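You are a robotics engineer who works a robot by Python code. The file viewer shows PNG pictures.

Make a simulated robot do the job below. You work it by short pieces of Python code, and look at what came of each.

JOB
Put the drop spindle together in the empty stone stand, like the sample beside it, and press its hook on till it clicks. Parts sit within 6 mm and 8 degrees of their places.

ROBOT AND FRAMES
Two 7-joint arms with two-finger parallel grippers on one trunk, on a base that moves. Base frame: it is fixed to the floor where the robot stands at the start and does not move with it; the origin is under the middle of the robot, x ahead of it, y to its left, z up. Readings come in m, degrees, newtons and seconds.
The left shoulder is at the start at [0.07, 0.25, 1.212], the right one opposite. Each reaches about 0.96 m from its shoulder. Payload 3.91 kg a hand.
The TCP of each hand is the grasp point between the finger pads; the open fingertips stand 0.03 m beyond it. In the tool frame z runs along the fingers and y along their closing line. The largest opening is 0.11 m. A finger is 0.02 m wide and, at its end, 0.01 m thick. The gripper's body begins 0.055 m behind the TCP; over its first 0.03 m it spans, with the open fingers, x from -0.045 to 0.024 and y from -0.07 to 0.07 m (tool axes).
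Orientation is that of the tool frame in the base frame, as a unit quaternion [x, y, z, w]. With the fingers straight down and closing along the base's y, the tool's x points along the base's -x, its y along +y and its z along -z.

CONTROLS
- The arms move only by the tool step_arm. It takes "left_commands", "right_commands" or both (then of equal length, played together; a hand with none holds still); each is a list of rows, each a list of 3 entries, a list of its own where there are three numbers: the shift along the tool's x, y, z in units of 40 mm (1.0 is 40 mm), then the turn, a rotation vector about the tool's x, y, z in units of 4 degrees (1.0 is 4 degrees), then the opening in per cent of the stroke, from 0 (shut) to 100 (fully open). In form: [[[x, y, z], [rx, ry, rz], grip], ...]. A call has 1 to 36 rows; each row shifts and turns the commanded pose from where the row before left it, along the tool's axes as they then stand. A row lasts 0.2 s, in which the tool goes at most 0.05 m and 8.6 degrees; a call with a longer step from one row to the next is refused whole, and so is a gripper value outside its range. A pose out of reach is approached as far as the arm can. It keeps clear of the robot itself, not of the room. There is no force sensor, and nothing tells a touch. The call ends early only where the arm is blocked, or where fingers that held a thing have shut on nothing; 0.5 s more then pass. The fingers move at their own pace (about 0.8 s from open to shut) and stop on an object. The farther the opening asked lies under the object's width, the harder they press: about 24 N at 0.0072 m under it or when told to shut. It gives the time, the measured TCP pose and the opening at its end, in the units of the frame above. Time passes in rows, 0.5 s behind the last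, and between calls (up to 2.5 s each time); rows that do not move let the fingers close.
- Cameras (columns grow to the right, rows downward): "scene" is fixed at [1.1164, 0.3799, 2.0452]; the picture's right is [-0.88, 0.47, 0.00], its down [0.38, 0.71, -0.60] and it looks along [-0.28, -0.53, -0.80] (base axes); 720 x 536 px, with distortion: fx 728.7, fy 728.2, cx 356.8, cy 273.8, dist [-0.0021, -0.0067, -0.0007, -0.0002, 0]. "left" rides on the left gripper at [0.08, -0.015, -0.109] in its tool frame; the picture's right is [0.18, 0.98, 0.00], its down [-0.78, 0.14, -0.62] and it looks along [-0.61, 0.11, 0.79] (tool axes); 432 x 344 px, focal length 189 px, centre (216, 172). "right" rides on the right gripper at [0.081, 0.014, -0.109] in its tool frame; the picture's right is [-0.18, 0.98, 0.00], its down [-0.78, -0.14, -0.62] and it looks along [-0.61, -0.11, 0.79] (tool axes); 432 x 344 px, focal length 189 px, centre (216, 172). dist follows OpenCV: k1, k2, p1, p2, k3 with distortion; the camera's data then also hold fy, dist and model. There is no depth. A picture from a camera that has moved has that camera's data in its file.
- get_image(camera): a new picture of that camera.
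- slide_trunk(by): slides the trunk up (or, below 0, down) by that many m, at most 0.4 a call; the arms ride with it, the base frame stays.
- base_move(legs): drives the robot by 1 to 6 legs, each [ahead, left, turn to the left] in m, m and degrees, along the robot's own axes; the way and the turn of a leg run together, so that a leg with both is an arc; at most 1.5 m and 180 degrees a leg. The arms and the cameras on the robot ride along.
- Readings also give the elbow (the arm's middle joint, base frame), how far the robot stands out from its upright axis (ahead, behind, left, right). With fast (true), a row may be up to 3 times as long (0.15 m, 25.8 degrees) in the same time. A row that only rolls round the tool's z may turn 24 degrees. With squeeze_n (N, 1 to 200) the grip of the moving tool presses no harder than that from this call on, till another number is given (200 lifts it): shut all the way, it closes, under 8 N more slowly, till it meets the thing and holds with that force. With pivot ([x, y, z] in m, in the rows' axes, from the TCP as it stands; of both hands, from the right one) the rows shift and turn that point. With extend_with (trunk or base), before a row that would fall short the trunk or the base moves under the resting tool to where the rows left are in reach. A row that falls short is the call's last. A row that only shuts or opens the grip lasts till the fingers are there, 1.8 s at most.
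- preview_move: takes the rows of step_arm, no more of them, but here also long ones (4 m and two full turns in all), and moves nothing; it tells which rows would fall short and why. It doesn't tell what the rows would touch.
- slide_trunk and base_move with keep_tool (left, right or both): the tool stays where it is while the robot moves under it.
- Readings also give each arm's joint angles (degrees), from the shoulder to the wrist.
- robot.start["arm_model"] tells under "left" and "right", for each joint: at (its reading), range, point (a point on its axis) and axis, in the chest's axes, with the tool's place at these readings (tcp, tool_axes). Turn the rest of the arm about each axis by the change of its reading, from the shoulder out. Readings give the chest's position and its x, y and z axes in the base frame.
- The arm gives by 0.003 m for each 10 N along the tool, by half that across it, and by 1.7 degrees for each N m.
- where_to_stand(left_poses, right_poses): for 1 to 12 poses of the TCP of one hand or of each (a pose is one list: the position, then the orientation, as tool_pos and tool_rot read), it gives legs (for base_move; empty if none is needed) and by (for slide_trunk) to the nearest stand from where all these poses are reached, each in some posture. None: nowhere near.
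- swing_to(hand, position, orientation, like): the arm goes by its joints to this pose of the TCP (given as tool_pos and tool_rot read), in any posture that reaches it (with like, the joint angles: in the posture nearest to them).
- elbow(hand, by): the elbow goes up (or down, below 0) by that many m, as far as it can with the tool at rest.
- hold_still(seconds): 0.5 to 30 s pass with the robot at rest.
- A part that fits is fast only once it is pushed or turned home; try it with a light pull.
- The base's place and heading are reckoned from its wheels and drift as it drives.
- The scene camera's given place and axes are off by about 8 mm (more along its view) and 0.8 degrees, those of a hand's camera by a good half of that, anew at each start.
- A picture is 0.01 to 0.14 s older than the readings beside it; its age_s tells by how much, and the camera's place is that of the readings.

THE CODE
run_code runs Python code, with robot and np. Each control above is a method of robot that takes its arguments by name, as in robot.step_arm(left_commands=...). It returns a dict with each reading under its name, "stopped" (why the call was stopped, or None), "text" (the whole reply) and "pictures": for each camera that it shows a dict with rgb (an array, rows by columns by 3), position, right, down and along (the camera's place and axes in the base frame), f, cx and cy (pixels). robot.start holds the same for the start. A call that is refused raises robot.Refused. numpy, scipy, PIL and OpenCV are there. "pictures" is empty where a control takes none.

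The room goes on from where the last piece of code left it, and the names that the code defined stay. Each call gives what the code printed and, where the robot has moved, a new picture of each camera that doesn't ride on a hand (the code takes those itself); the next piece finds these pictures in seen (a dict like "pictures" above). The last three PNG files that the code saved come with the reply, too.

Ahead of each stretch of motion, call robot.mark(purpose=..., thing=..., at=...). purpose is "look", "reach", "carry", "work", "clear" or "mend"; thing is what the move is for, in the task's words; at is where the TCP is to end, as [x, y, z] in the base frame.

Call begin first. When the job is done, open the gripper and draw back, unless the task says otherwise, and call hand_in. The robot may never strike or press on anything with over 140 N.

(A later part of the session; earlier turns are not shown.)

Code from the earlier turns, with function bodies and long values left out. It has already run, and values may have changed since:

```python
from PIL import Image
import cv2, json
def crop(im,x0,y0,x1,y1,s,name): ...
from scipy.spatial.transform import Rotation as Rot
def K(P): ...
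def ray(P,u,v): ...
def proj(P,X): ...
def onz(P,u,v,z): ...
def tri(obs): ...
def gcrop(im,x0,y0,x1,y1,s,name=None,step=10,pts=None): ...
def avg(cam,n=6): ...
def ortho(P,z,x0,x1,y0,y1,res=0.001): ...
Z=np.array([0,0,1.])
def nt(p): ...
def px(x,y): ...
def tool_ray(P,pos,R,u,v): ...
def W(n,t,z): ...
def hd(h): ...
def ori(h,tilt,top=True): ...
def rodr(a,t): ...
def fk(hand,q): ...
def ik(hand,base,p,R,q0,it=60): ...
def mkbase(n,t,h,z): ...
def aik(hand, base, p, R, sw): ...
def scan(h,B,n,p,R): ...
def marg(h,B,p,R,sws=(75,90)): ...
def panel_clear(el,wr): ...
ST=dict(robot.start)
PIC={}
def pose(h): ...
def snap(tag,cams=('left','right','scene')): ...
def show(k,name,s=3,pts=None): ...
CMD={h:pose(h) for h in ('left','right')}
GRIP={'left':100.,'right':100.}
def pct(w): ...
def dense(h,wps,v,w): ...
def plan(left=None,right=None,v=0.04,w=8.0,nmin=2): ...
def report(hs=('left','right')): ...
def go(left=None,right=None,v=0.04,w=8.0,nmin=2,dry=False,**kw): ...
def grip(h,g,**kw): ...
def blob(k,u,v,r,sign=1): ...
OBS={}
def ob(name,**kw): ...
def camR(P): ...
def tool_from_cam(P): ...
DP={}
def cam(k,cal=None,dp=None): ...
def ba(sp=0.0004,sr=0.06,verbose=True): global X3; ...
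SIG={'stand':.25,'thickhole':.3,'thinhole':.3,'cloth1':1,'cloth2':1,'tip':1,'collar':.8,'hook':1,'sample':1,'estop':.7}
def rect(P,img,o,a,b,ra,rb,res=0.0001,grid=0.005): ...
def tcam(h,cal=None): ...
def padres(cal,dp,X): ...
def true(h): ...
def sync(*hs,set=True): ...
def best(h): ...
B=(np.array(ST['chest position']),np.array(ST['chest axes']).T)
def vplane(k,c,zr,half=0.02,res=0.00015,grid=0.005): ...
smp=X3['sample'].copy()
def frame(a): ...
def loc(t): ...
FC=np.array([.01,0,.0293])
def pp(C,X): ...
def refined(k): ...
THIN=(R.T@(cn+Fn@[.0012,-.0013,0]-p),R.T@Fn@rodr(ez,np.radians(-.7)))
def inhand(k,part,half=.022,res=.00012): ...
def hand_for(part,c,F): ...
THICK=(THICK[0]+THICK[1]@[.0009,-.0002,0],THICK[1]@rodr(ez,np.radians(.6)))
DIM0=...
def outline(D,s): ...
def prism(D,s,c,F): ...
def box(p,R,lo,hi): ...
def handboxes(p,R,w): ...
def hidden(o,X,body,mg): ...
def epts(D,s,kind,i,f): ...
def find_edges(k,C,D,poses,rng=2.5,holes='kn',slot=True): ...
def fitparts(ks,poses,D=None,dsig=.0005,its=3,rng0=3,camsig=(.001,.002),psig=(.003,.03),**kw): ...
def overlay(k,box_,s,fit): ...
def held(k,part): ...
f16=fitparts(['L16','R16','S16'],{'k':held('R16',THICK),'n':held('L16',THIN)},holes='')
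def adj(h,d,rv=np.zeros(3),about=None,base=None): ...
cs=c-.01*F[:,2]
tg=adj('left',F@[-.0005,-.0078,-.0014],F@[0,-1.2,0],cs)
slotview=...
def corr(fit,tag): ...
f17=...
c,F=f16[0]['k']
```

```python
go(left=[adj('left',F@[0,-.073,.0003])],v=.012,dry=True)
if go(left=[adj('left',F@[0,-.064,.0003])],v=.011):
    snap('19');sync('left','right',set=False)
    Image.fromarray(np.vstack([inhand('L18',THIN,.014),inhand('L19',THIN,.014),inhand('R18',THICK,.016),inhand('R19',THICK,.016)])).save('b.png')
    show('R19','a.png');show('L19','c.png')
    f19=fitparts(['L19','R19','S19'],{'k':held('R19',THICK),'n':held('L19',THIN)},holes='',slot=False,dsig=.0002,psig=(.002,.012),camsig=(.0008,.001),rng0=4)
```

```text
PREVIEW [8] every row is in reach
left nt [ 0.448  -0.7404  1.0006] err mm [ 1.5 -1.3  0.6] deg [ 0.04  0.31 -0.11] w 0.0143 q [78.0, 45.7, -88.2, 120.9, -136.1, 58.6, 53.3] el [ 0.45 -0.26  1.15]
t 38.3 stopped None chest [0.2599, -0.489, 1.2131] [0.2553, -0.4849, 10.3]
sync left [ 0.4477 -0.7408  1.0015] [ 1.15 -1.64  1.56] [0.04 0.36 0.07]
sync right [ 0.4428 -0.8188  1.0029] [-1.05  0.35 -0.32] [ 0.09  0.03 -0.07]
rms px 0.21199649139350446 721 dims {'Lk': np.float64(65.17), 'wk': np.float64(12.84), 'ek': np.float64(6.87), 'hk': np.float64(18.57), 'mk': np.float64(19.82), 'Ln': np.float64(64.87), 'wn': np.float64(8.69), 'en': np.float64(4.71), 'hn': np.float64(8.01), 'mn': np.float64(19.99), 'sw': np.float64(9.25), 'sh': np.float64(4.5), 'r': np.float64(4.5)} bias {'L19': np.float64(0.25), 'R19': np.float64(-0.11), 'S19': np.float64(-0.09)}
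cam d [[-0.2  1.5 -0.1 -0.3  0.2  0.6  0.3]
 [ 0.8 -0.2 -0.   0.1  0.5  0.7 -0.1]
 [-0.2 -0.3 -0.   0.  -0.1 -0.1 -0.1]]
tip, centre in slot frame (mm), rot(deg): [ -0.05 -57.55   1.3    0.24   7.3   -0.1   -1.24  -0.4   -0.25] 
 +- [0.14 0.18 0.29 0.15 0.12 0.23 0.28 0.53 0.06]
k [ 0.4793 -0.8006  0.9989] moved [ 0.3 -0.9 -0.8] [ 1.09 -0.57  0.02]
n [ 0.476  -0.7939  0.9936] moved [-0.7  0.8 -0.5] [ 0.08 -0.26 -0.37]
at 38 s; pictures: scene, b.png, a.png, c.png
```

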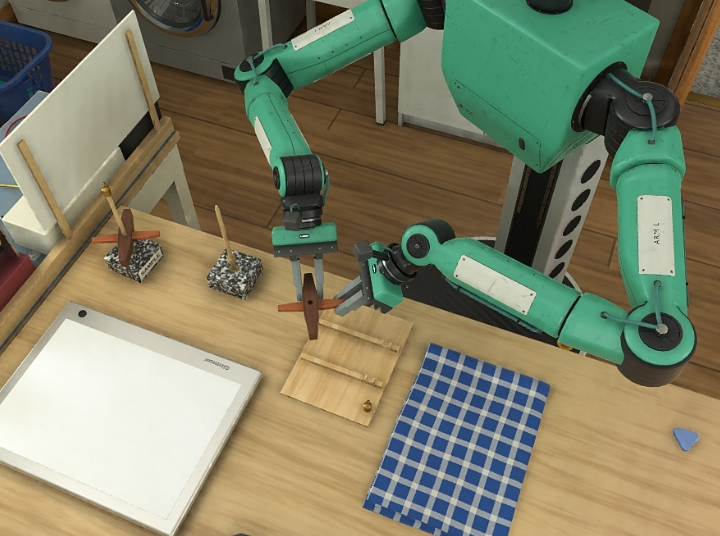

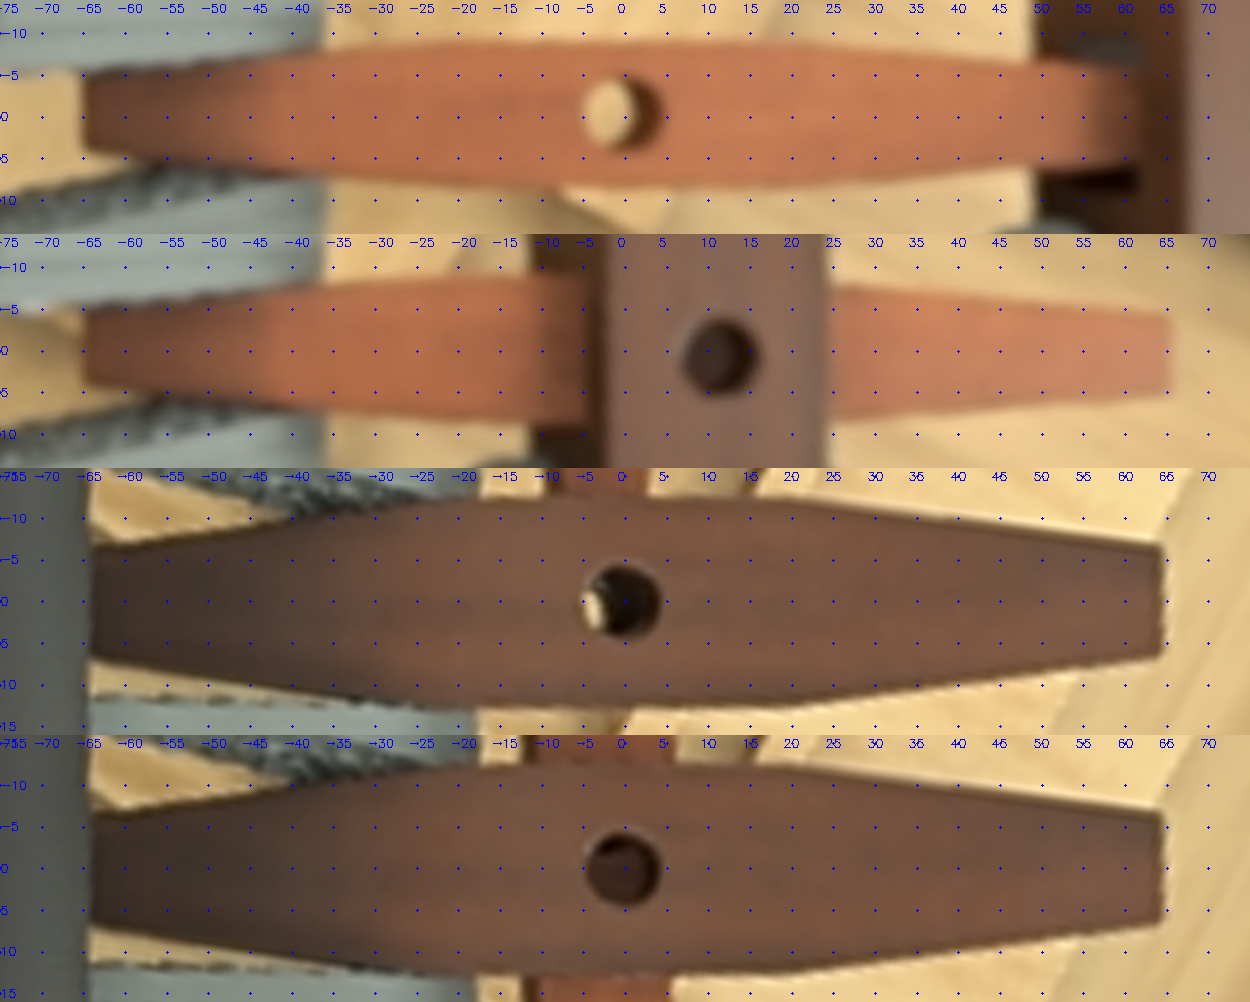

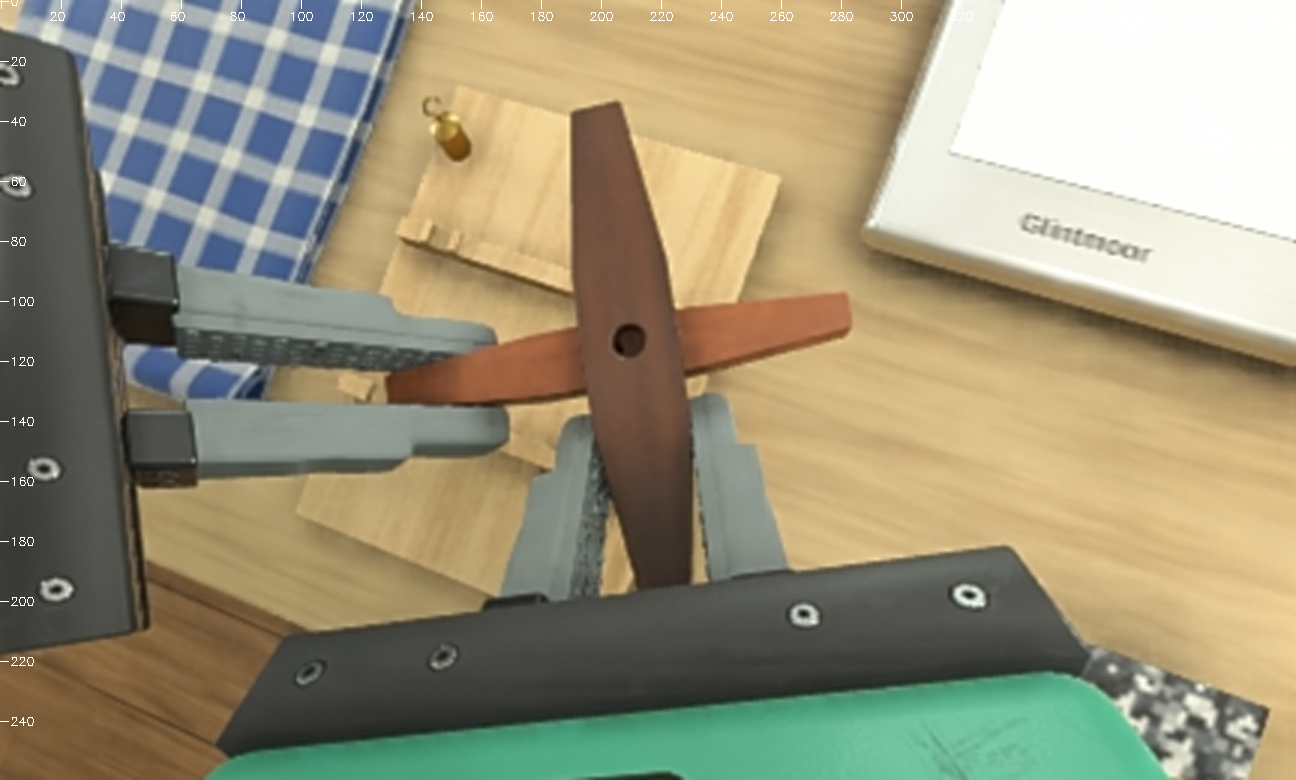

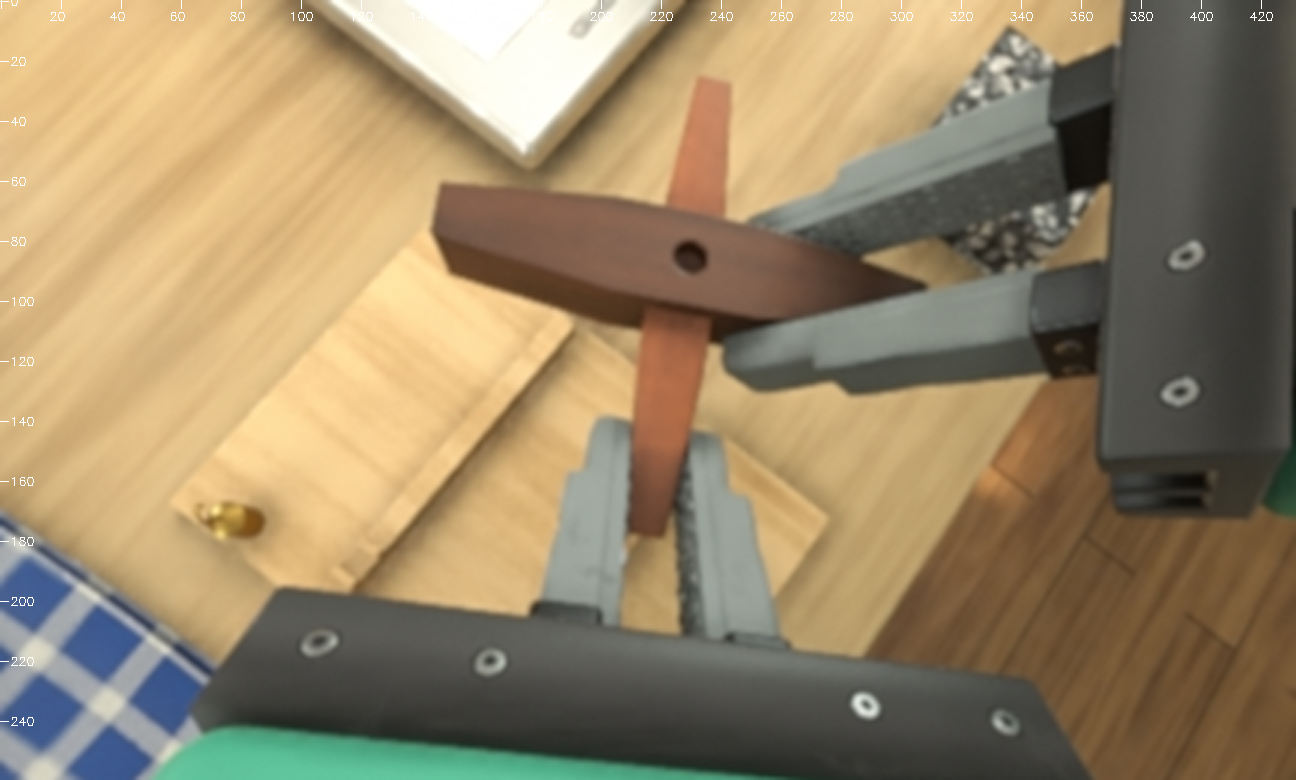

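```python
if go(left=[adj('left',F@[-.0003,-.0074,-.0002])],v=.006):
    snap('20')
    f20=fitparts(['L20','R20','S20'],{'k':held('R20',THICK),'n':held('L20',THIN)},holes='',slot=False,dsig=.0002,psig=(.002,.012),camsig=(.0008,.001),rng0=4)
    def crossview(k): return rect(tcam('right'),PIC[k]['rgb'],THICK[0]-.006*THICK[1][:,2],-THICK[1][:,1],-THICK[1][:,0],(-.075,.075),(-.014,.014),res=.00012)
    Image.fromarray(np.vstack([crossview(k) for k in ('R17','R19','R20')])).save('a.png')
    Image.fromarray(np.hstack([gcrop((255*(PIC[k]['rgb']/255.)**.6).astype(np.uint8),198,102,221,125,20) for k in ('R17','R19','R20')])).save('b.png')
```

```text
left nt [ 0.4503 -0.7478  0.9994] err mm [ 0.5 -2.  -0.4] deg [ 0.05  0.46 -0.16] w 0.0143 q [78.0, 44.8, -88.0, 119.6, -135.8, 58.5, 53.0] el [ 0.45 -0.26  1.15]
t 39.2 stopped None chest [0.26, -0.489, 1.2131] [0.2553, -0.4849, 10.3]
rms px 0.2329406575150666 710 dims {'Lk': np.float64(65.27), 'wk': np.float64(12.82), 'ek': np.float64(6.85), 'hk': np.float64(18.44), 'mk': np.float64(19.81), 'Ln': np.float64(64.84), 'wn': np.float64(8.65), 'en': np.float64(4.69), 'hn': np.float64(7.86), 'mn': np.float64(20.01), 'sw': np.float64(9.25), 'sh': np.float64(4.5), 'r': np.float64(4.5)} bias {'L20': np.float64(0.32), 'R20': np.float64(-0.06), 'S20': np.float64(-0.09)}
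cam d [[-0.7  2.9 -0.9 -0.3  0.1  0.1  0.3]
 [ 1.2  0.1  0.4 -0.   0.4  1.4 -0.1]
 [-0.5 -0.3 -0.   0.  -0.1 -0.1 -0.1]]
tip, centre in slot frame (mm), rot(deg): [ -0.15 -64.59   1.29   0.15   0.23  -0.02  -1.16  -0.56  -0.26] 
 +- [0.15 0.2  0.33 0.15 0.13 0.24 0.3  0.59 0.06]
k [ 0.479  -0.8012  0.9982] moved [-0.  -1.5 -1.4] [ 1.05 -0.68  0.01]
n [ 0.4789 -0.8008  0.9929] moved [-0.9  2.  -0.2] [ 0.32 -0.16 -0.37]
at 39 s; pictures: scene, a.png, b.png
```

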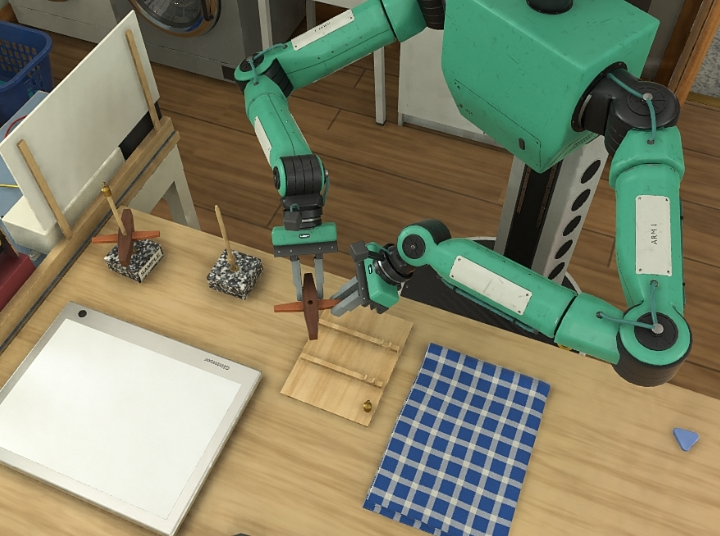

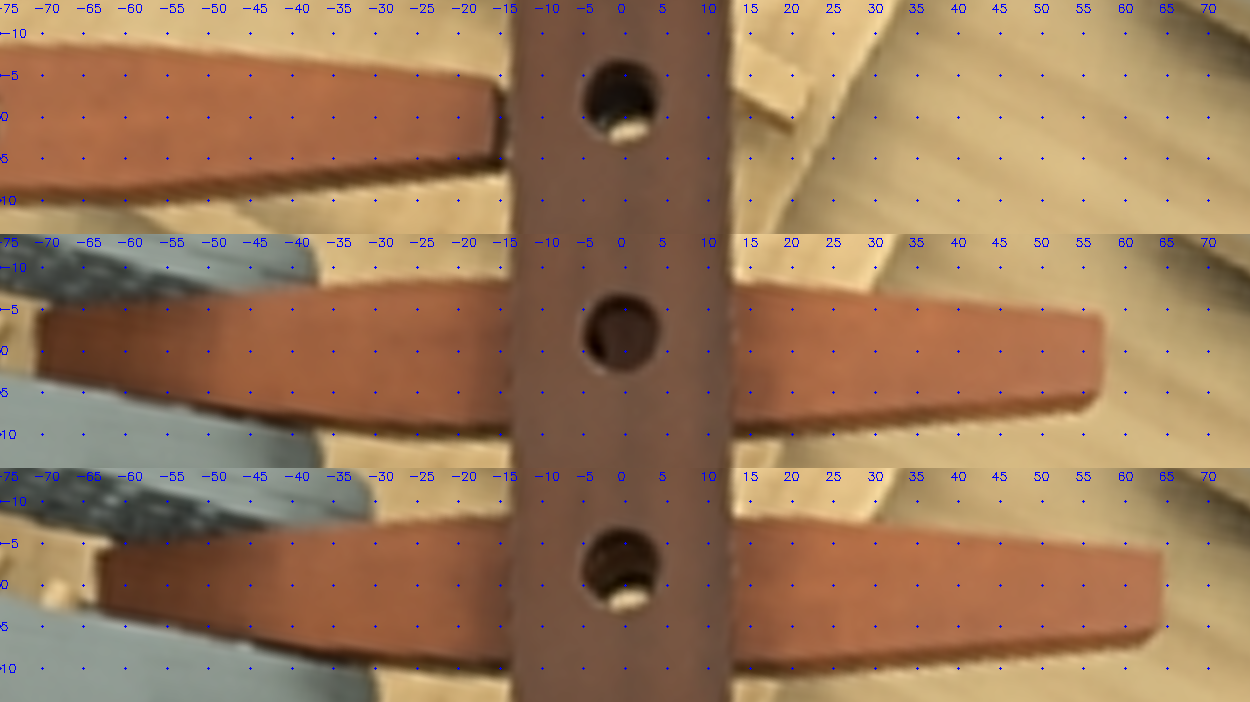

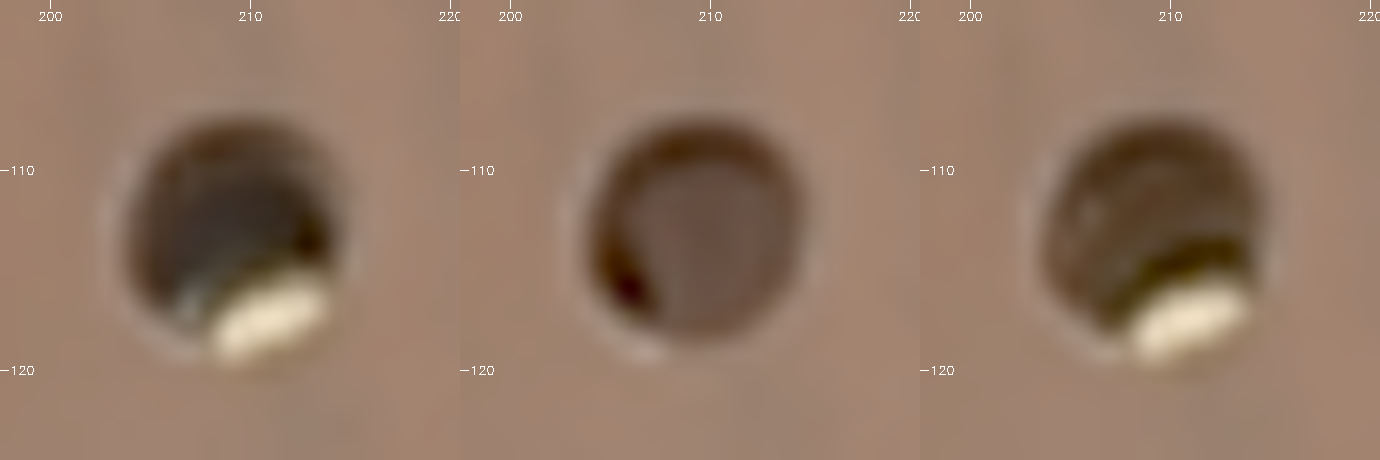

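```python
def around(k,X,r=22,s=9,gam=1,pts=None):
    u,v=np.round(proj(cam(k),X)[0]).astype(int);im=np.pad(PIC[k]['rgb'],((60,60),(60,60),(0,0)))
    c=cv2.resize(im[v+60-r:v+60+r,u+60-r:u+60+r],None,fx=s,fy=s,interpolation=cv2.INTER_CUBIC);c=(255*(c/255.)**gam).astype(np.uint8)
    for x in range(u-r,u+r):
        if x%5==0: X_=int((x-u+r+.5)*s);cv2.line(c,(X_,0),(X_,6),(0,0,255),1);cv2.putText(c,str(x),(X_-10,17),0,.35,(0,0,255),1)
    for y in range(v-r,v+r):
        if y%5==0: Y_=int((y-v+r+.5)*s);cv2.line(c,(0,Y_),(6,Y_),(0,0,255),1);cv2.putText(c,str(y),(8,Y_+4),0,.35,(0,0,255),1)
    if pts is not None:
        for q in proj(cam(k),pts): cv2.circle(c,(int((q[0]-u+r+.5)*s),int((q[1]-v+r+.5)*s)),1,(0,255,255),-1)
    cv2.putText(c,k,(c.shape[1]-50,c.shape[0]-8),0,.5,(255,0,0),1);return c
hk=X3['hook']+.006*Z
Image.fromarray(np.vstack([np.hstack([around(k,hk,26,7) for k in ks]) for ks in (('L10','L12','L13','L16'),('L19','R13','R16','S1'))])).save('a.png')
Sall=dict(PIC['S1']);Sall['rgb']=np.mean([PIC[k]['rgb'].astype(float) for k in PIC if k[0]=='S'],0).round().astype(np.uint8);PIC['Sall']=Sall
Image.fromarray(np.hstack([around('Sall',smp+.188*Z,12,28),around('S1',hk,12,28)])).save('b.png')
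```

```text
at 39 s; pictures: a.png, b.png
```

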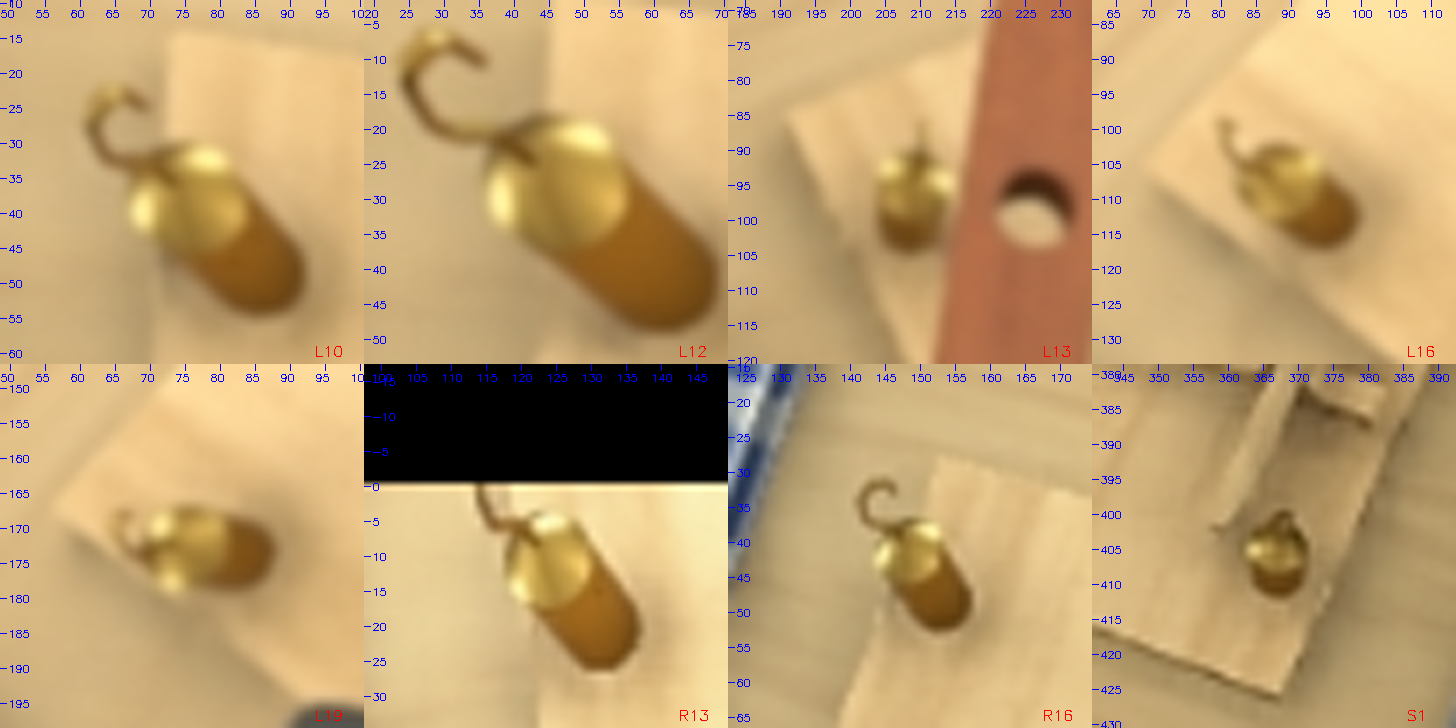

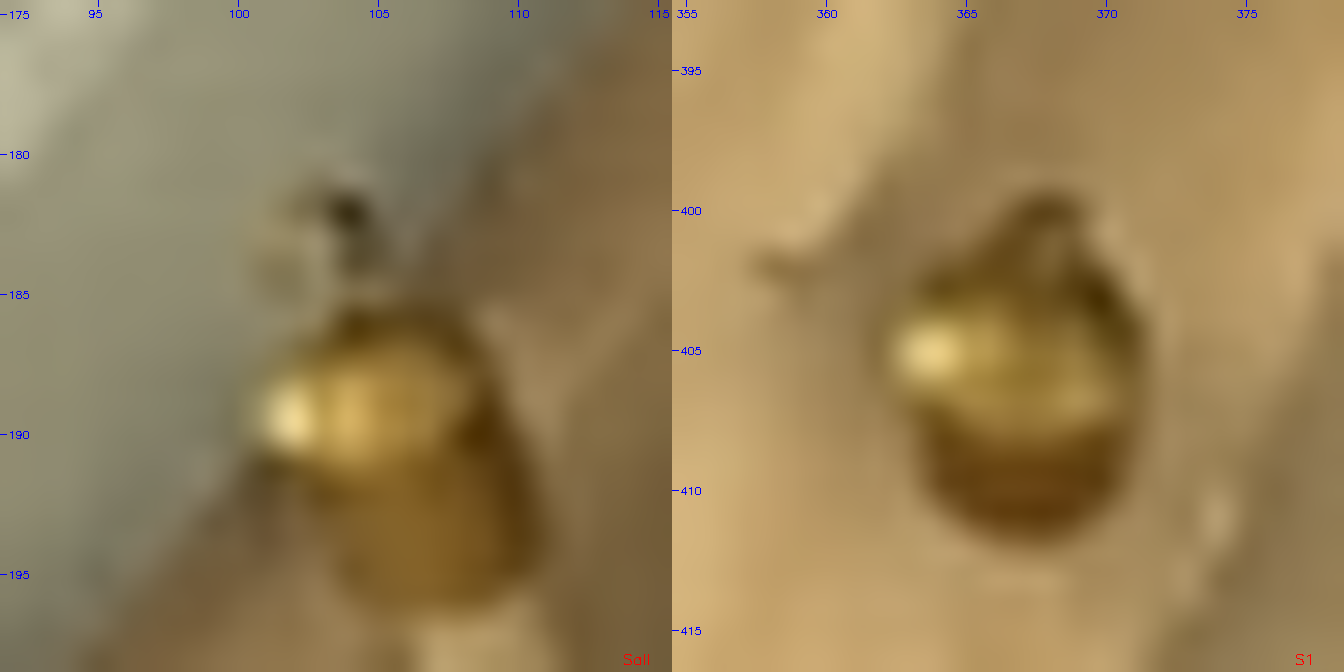

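```python
ob('capbase',L10=(86,48.7),L12=(61.3,41),L16=(94.7,112.3),L19=(83.3,173.7),R13=(131.3,20.5),R16=(152.8,48.3),S1=(367.1,408.6))
ob('captop',L10=(75.8,38),L12=(46.4,27.7),L16=(88.7,107.8),L19=(75.2,173.2),R13=(123.6,10.7),R16=(148,41.4),S1=(367,404.9),L13=(208.8,95))
ob('ring',L10=(66.7,28),L12=(31.5,14),R16=(144,34.3),L19=(67.3,171),L16=(81.7,102))
ob('htip',L10=(70,25.3),L12=(36,11),R16=(146.2,32.7),L19=(67.3,168.3))
ob('c3',L16=(69.5,105.7),L19=(56.5,167.3),R16=(152.3,27.8),L12=(45.5,0.5));ob('c4',L12=(251.5,30.7),L16=(155.3,18),R16=(260.7,58.7));ob('c1',L16=(280,118.3),L19=(276.5,172.7));ob('c2',R16=(98.7,170.3))
for n in ('capbase','captop','ring','htip'): SIG[n]=.6
OBS.pop('hook',None)
ba(sp=0.001,sr=0.1,verbose=False)
for n in ('capbase','captop','ring','htip','stand','c3'): print(n,nt(X3[n]),{k:np.round(proj(cam(k),X3[n])[0]-v,1).tolist() for k,v in OBS[n].items()})
for k in DP: print(k,np.round(1000*nt(refined(k)[0]-tool_from_cam(PIC[k])[0]),1),np.round(1000*nt(refined(k)[0]-PIC[k]['tp']),1))
cb=X3['capbase'].copy()
Image.fromarray(np.hstack([vplane(k,cb,(-.012,.045),.015,res=.0001) for k in ('L10','L12','R13','R16')]+[vplane('Sall',smp+.167*Z,(-.012,.045),.015,res=.0001)])).save('a.png')
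```

```text
left [ 0.6 -3.3 -1.  -2.7 -7.5 -4. ] +- [0.3 0.5 0.5 2.  1.7 1.6]
right [ 0.8  2.6 -4.  -5.1 -1.3 -0.9] +- [0.4 0.6 0.6 2.4 2.1 1.7]
scene [-20.3  -7.2  -2.8  -7.8 -11.3  12.8] +- [5.4 6.  4.  4.3 4.  2.3]
base [11.1 -5.6 -7.4] +- [2.3 4.9 5.6]
cost 45.46070822167195 211
capbase [ 0.5805 -0.6539  0.8838] {'L10': [-0.2, -0.5], 'L12': [-0.1, 0.1], 'L16': [0.4, 0.2], 'L19': [-0.3, 0.1], 'R13': [0.3, -0.1], 'R16': [0.3, 0.5], 'S1': [-0.0, -0.1]}
captop [ 0.5807 -0.6533  0.8983] {'L10': [-0.0, 0.0], 'L12': [-0.1, 0.2], 'L16': [-0.2, -0.0], 'L19': [-0.1, -0.4], 'R13': [0.1, -0.1], 'R16': [0.2, -0.1], 'S1': [0.2, 0.1], 'L13': [0.2, 0.4]}
ring [ 0.5811 -0.6537  0.9111] {'L10': [-0.2, -0.4], 'L12': [0.1, -0.3], 'R16': [0.1, -0.2], 'L19': [0.5, 0.2], 'L16': [0.7, 0.5]}
htip [ 0.584  -0.6556  0.9102] {'L10': [-0.1, -0.1], 'L12': [0.0, -0.2], 'R16': [0.2, 0.3], 'L19': [0.2, 0.1]}
stand [ 0.4093 -1.0009  0.9153] {'S1': [0.1, -0.1], 'L1': [-0.0, -0.0], 'R1': [-0.0, 0.0], 'R2': [0.0, -0.1], 'R6': [0.0, 0.1], 'L10': [0.1, -0.1], 'L8': [-0.0, -0.1]}
c3 [ 0.6104 -0.6414  0.8842] {'S1': [0.4, -0.1], 'L1': [0.3, 0.3], 'L10': [0.2, 0.3], 'L13': [0.0, -0.3], 'L16': [-0.4, -0.4], 'L19': [-0.1, 0.1], 'R16': [0.1, 0.1], 'L12': [-0.1, 0.2]}
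L0 [  2.8 -14.9  -0.4] [  2.4 -15.6  -0.3]
L1 [-0.3  0.3  0.7] [-0.1  0.1 -0.5]
L10 [-0.2 -0.2  0.7] [-0.2  0.1  2.2]
L12 [-1.   0.5 -0.2] [-0.4  0.8  1. ]
L13 [ 0.5  0.8 -0.5] [-0.7  0.2  0.1]
L16 [-0.3  0.5  0. ] [ 0.  -2.4  0.8]
L19 [ 0.3  0.2 -0.8] [-0.1 -0.1  0.1]
L2 [-0.4 -0.6  0.1] [ 0.2 -0.1  1.8]
L3 [ 0.  -0.8 -0.2] [-0.3  0.   0.8]
L5 [ 0.2 -1.1 -0.1] [-0.2 -1.   1.7]
L6 [-0.   0.  -0.2] [ 1.9 -0.3 -0.5]
L8 [-0.8  0.3 -1.5] [ 0.3 -0.2 -0.9]
R0 [  0.4 -12.5  -0. ] [  1.  -11.8   0.6]
R1 [0.2 0.3 0.3] [-0.6  1.2  0.6]
R13 [1.8 0.1 0.4] [ 0.5 -1.4  0.5]
R16 [ 0.  -0.2  0.1] [-1.5 -0.5 -0.7]
R2 [ 0.3 -0.1 -0. ] [-0.1  0.5 -1.8]
R6 [0.3 0.1 1.3] [ 0.6 -0.8  0.5]
L10 right axis nt [ 0.7412 -0.6713  0.    ]
L12 right axis nt [ 0.7806 -0.6251 -0.    ]
R13 right axis nt [ 0.5239 -0.8518  0.    ]
R16 right axis nt [ 0.7892 -0.6142 -0.    ]
Sall right axis nt [-0.7598  0.6502  0.    ]
at 39 s; pictures: a.png
```

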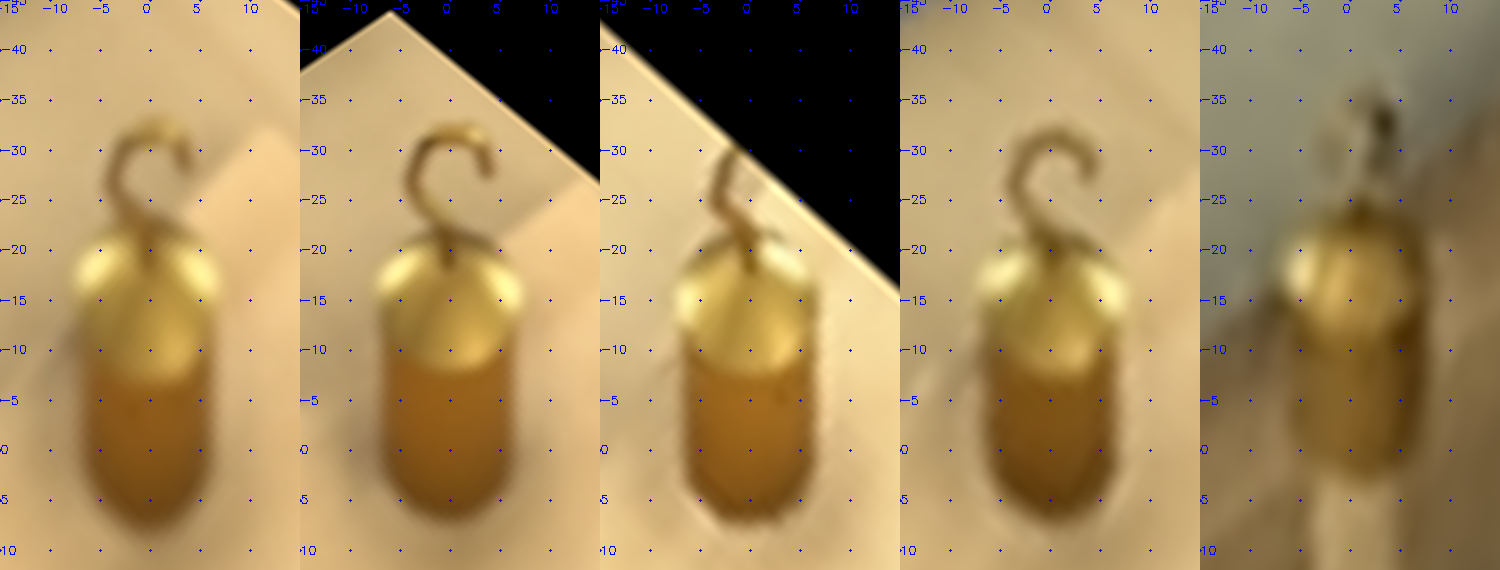

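```python
def go2(left=None,right=None,dl=0,dr=0,vl=.035,vr=.03,w=8,dry=False):
    o={};path={}
    for h,wp,d,v in (('left',left,dl,vl),('right',right,dr,vr)):
        a,b=plan(**{h:wp},v=v,w=w);o[h]=[[[0,0,0],[0,0,0],GRIP[h]]]*d+a[h+'_commands'];path[h]=b[h]
    n=max(len(x) for x in o.values())
    out={h+'_commands':x+[[[0,0,0],[0,0,0],x[-1][2]]]*(n-len(x)) for h,x in o.items()}
    pv=robot.preview_move(**out)['text']
    if dry or 'every row is in reach' not in pv:
        print('PREVIEW',{h:len(x) for h,x in o.items()},pv);go2.path=path;return False
    r=robot.step_arm(**out);ST.update(r)
    for h,(P,R,g) in path.items(): CMD[h]=(P[-1],R[-1]);GRIP[h]=float(g[-1])
    if r['stopped']: print(r['text'])
    report();return not r['stopped']
hole=X3['stand'].copy();cb=(X3['capbase']+X3['captop'])/2;cb[2]=.884
top0=onz(cam('S20'),217.5,205.5,1.095);print(nt(top0))
Rh=ori(-95,0);ph=cb+(.0293+.003)*Z
p0,R0c=CMD['left'];GRIP['left']=pct(.028)
wl=[(p0+.05*F[:,1]+.005*Z,R0c,pct(.028)),(ph+.045*Z,Rh,pct(.036))]
Fk2=frame(hd(31));stage=top0+Fk2@[.012,.042,0];stage[2]=1.131
wr=[hand_for(THICK,W(.455,-.865,1.105),frame(hd(29.5))),hand_for(THICK,stage,Fk2)]
go2(wl,wr,dr=3,vl=.03,vr=.025,dry=True)
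for p,R in zip(*go2.path['left'][:2]): print(np.round(nt(p+R@FC),3),np.round(aik('left',B,p,R,88)[0]))
for p,R in zip(*go2.path['right'][:2]): a=aik('right',B,p,R,70);print(np.round(nt(p+R@(THICK[0]+THICK[1]@[0,-.065,-.014])),3),np.round(a[0]),round(panel_clear(a[2],p-.19*R[:,2]),2))
Image.fromarray(around('S20',top0,15,20,pts=top0)).save('a.png')
```

```text
[ 0.408  -1.0029  1.095 ]
PREVIEW {'left': 11, 'right': 15} every row is in reach
[ 0.457 -0.761  0.987] [  80.   46.  -90.  121. -137.   58.   55.]
[ 0.444 -0.742  0.99 ] [  79.   49.  -90.  125. -138.   59.   56.]
[ 0.447 -0.717  0.99 ] [  79.   52.  -89.  127. -133.   58.   51.]
[ 0.459 -0.702  0.984] [  80.   53.  -88.  123. -123.   59.   38.]
[ 0.471 -0.691  0.977] [  81.   53.  -87.  120. -114.   63.   26.]
[ 0.485 -0.682  0.97 ] [  82.   52.  -87.  115. -106.   67.   16.]
[ 0.502 -0.674  0.962] [  83.   50.  -87.  109. -101.   72.    7.]
[ 0.523 -0.668  0.953] [ 83.  47. -87. 102. -98.  77.  -2.]
[ 0.548 -0.665  0.943] [ 83.  44. -87.  94. -96.  82. -11.]
[ 0.57  -0.664  0.935] [ 83.  41. -88.  88. -95.  86. -18.]
[ 0.58  -0.664  0.932] [ 83.  40. -88.  85. -95.  87. -21.]
[ 0.51  -0.86   0.994] [  68.   27.  -71.  101. -117.   61.   14.] 0.2
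[ 0.509 -0.866  1.012] [  70.   28.  -70.  102. -115.   62.   13.] 0.2
[ 0.506 -0.876  1.034] [  71.   29.  -69.  102. -113.   63.   12.] 0.19
[ 0.502 -0.887  1.054] [  73.   30.  -68.  102. -110.   65.   11.] 0.18
[ 0.497 -0.9    1.073] [  74.   31.  -66.  103. -107.   66.    9.] 0.18
[ 0.489 -0.917  1.088] [  75.   33.  -65.  103. -104.   67.    7.] 0.17
[ 0.48  -0.935  1.098] [  76.   36.  -64.  103. -101.   67.    5.] 0.17
[ 0.469 -0.954  1.106] [ 76.  39. -63. 104. -99.  68.   2.] 0.16
[ 0.457 -0.974  1.112] [ 76.  41. -62. 104. -96.  68.  -0.] 0.16
[ 0.445 -0.993  1.115] [ 76.  44. -61. 104. -94.  68.  -3.] 0.16
[ 0.435 -1.009  1.117] [ 75.  46. -60. 105. -92.  69.  -5.] 0.16
[ 0.43  -1.016  1.117] [ 75.  47. -60. 105. -91.  69.  -6.] 0.16
at 39 s; pictures: scene, a.png
```

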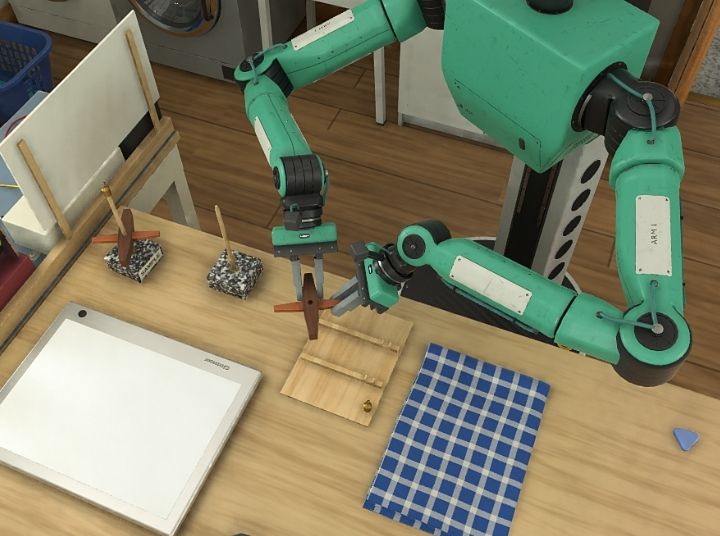

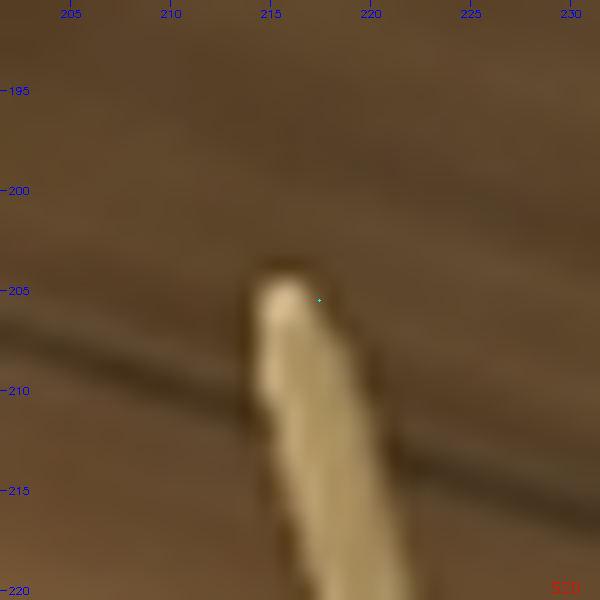

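```python
robot.mark(purpose='clear',thing='thin arm of the spindle',at=p0.tolist())
grip('left',pct(.028))
snap('21',('right',))
robot.mark(purpose='carry',thing='crossed arms of the spindle',at=hand_for(THICK,hole+.055*Z,Fk2)[0].tolist())
if go2(wl,wr,dr=3,vl=.03,vr=.025):
    snap('22');sync('left','right',set=False);show('R22','a.png');show('L22','c.png')
    Image.fromarray(np.vstack([crossview(k) for k in ('R20','R21','R22')])).save('b.png')
```

```text
left nt [ 0.4502 -0.7474  0.9995] err mm [ 0.4 -1.6 -0.3] deg [ 0.09  0.41 -0.01] w 0.0282 q [78.0, 44.8, -88.0, 119.7, -135.7, 58.4, 53.0] el [ 0.45 -0.26  1.15]
t 39.8 stopped None chest [0.2599, -0.4889, 1.2131] [0.2553, -0.4849, 10.3]
left nt [ 0.5815 -0.6556  0.9606] err mm [ 0.9 -2.  -0.7] deg [0.06 0.15 0.12] w 0.0342 q [89.0, 39.7, -97.2, 85.4, -90.2, 82.0, -19.8] el [ 0.47 -0.3   1.21]
right nt [ 0.3611 -0.9803  1.1339] err mm [-0.5  1.4 -0.4] deg [-0.07  0.24 -0.13] w 0.0251 q [72.5, 45.8, -56.0, 105.5, -93.4, 71.9, -5.0] el [-0.07 -1.17  1.14]
t 43.8 stopped None chest [0.2604, -0.49, 1.2123] [0.2553, -0.4849, 10.3]
sync left [ 0.5816 -0.6549  0.9611] [ 0.98 -1.35 -0.22] [0.04 0.2  0.06]
sync right [ 0.3609 -0.9803  1.1358] [-0.7   1.5   1.56] [ 0.04  0.19 -0.13]
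at 44 s; pictures: scene, a.png, c.png, b.png
```

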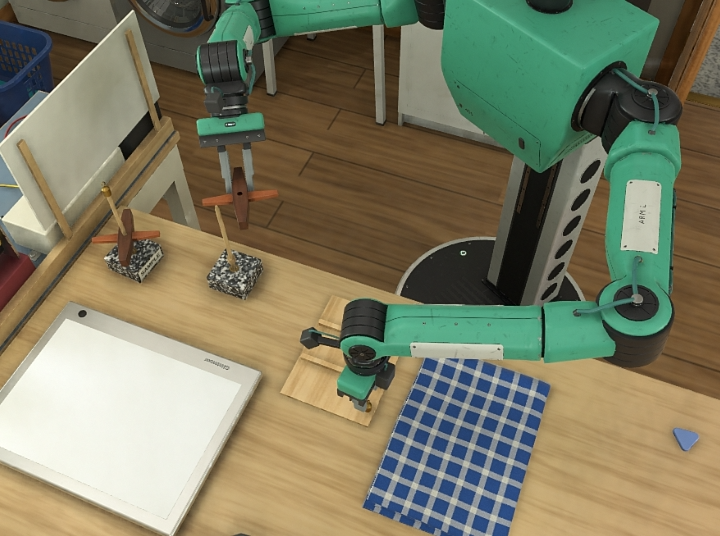

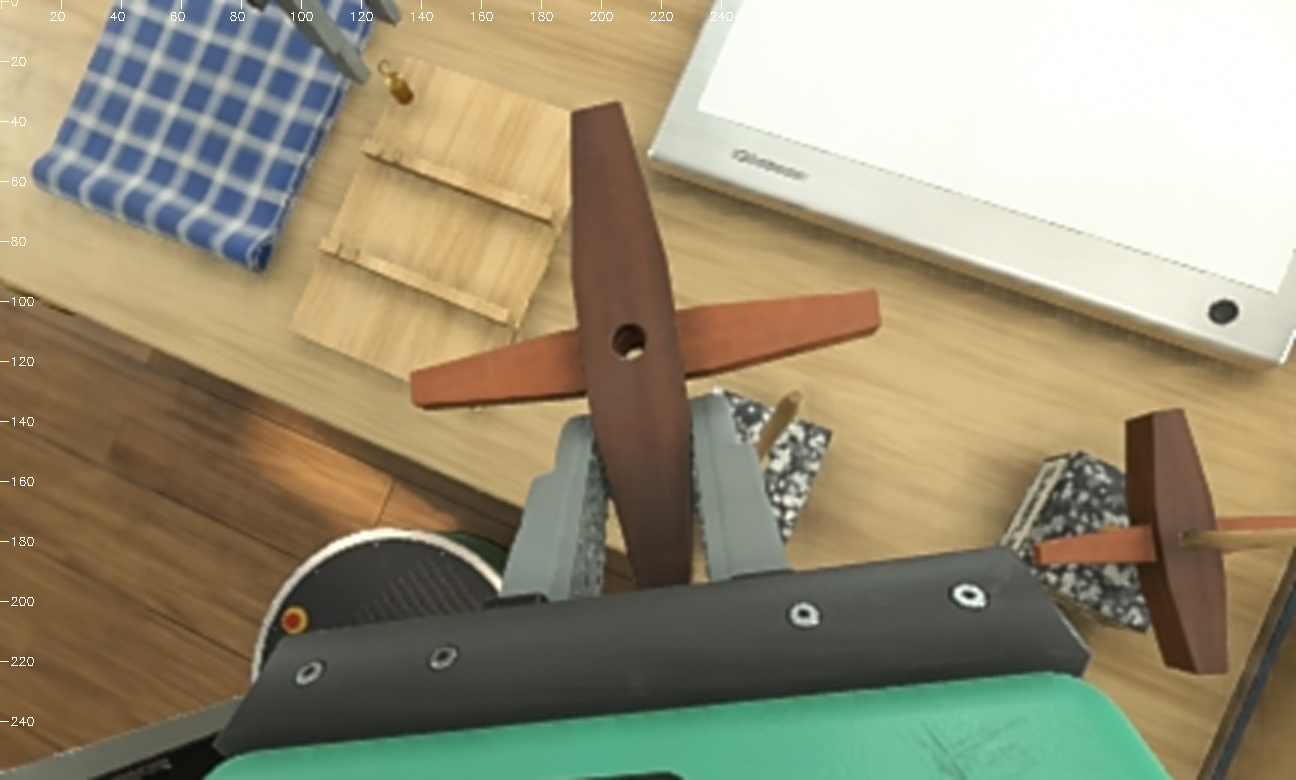

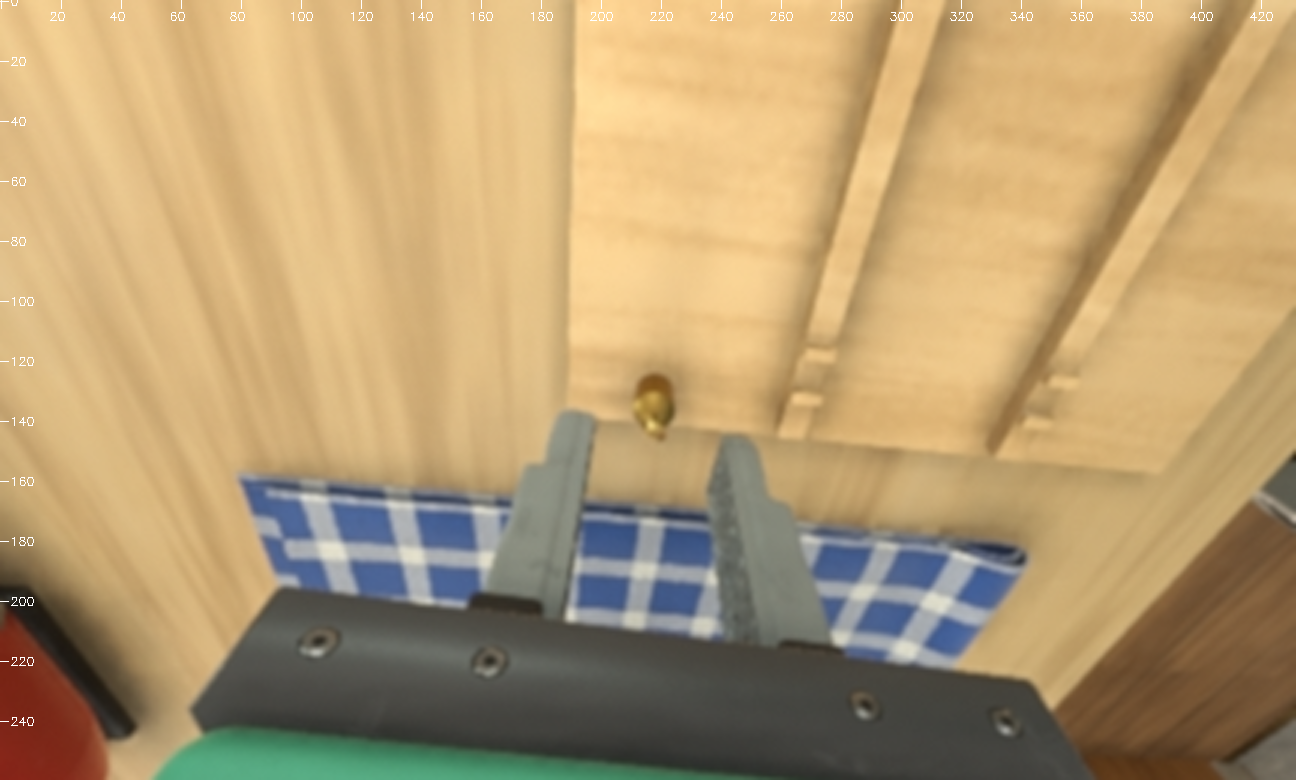

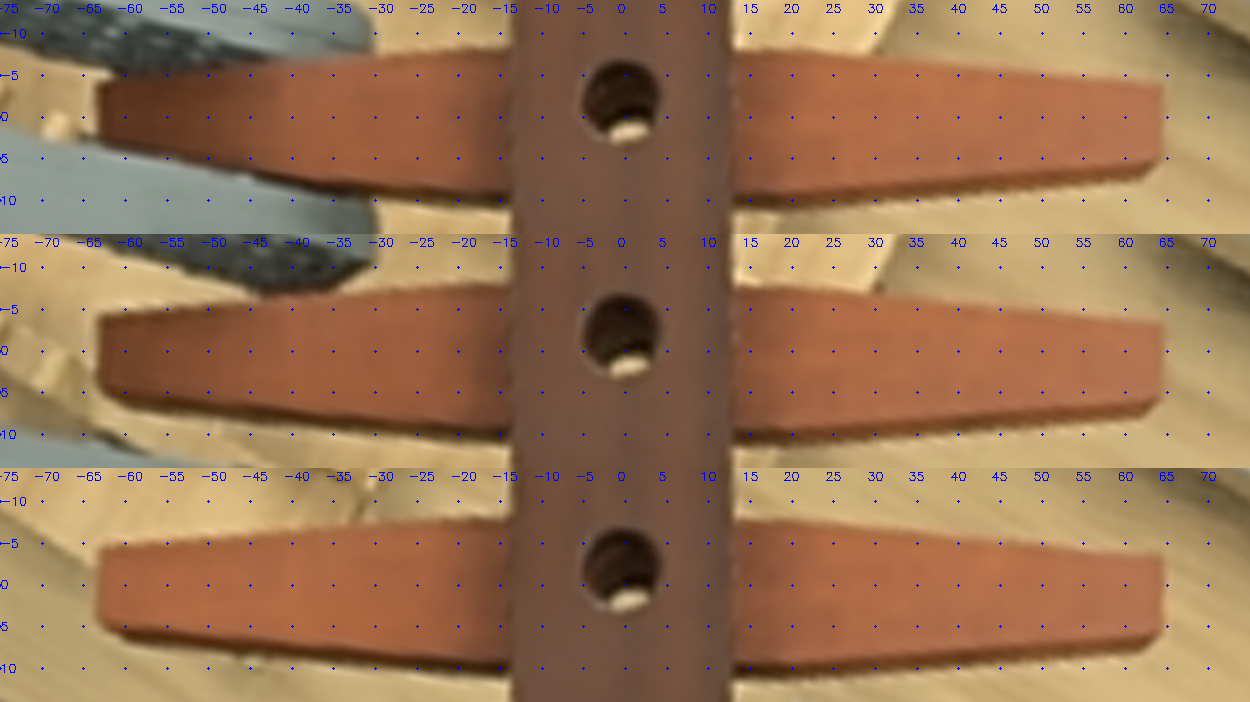

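```python
top0=onz(cam('S22'),215.7,205.3,1.095);print(nt(top0))
c22,F22=held('R22',THICK)
Image.fromarray(np.hstack([around('R22',top0,15,20,pts=top0),around('S22',(top0+c22)/2,25,12,pts=np.array([top0,c22]))])).save('a.png')
Image.fromarray(np.hstack([around('L22',cb+.01*Z,15,20,pts=np.array([cb,cb+.0145*Z])),around('R22',X3['s_fr'],30,10,pts=np.array([X3['s_fr']]))])).save('b.png')
print(proj(cam('R22'),np.array([X3[n] for n in ('s_fr','c2','capbase','c3')])),proj(cam('L22'),np.array([X3[n] for n in ('c2','capbase','captop')])))
```

```text
[ 0.4087 -1.0061  1.095 ]
[[277.5558 143.813 ]
 [ 95.876  109.7885]
 [135.1454  32.3468]
 [135.4029  18.6242]] [[387.1522 155.48  ]
 [218.1899 127.3411]
 [217.9254 134.1584]]
at 44 s; pictures: a.png, b.png
```

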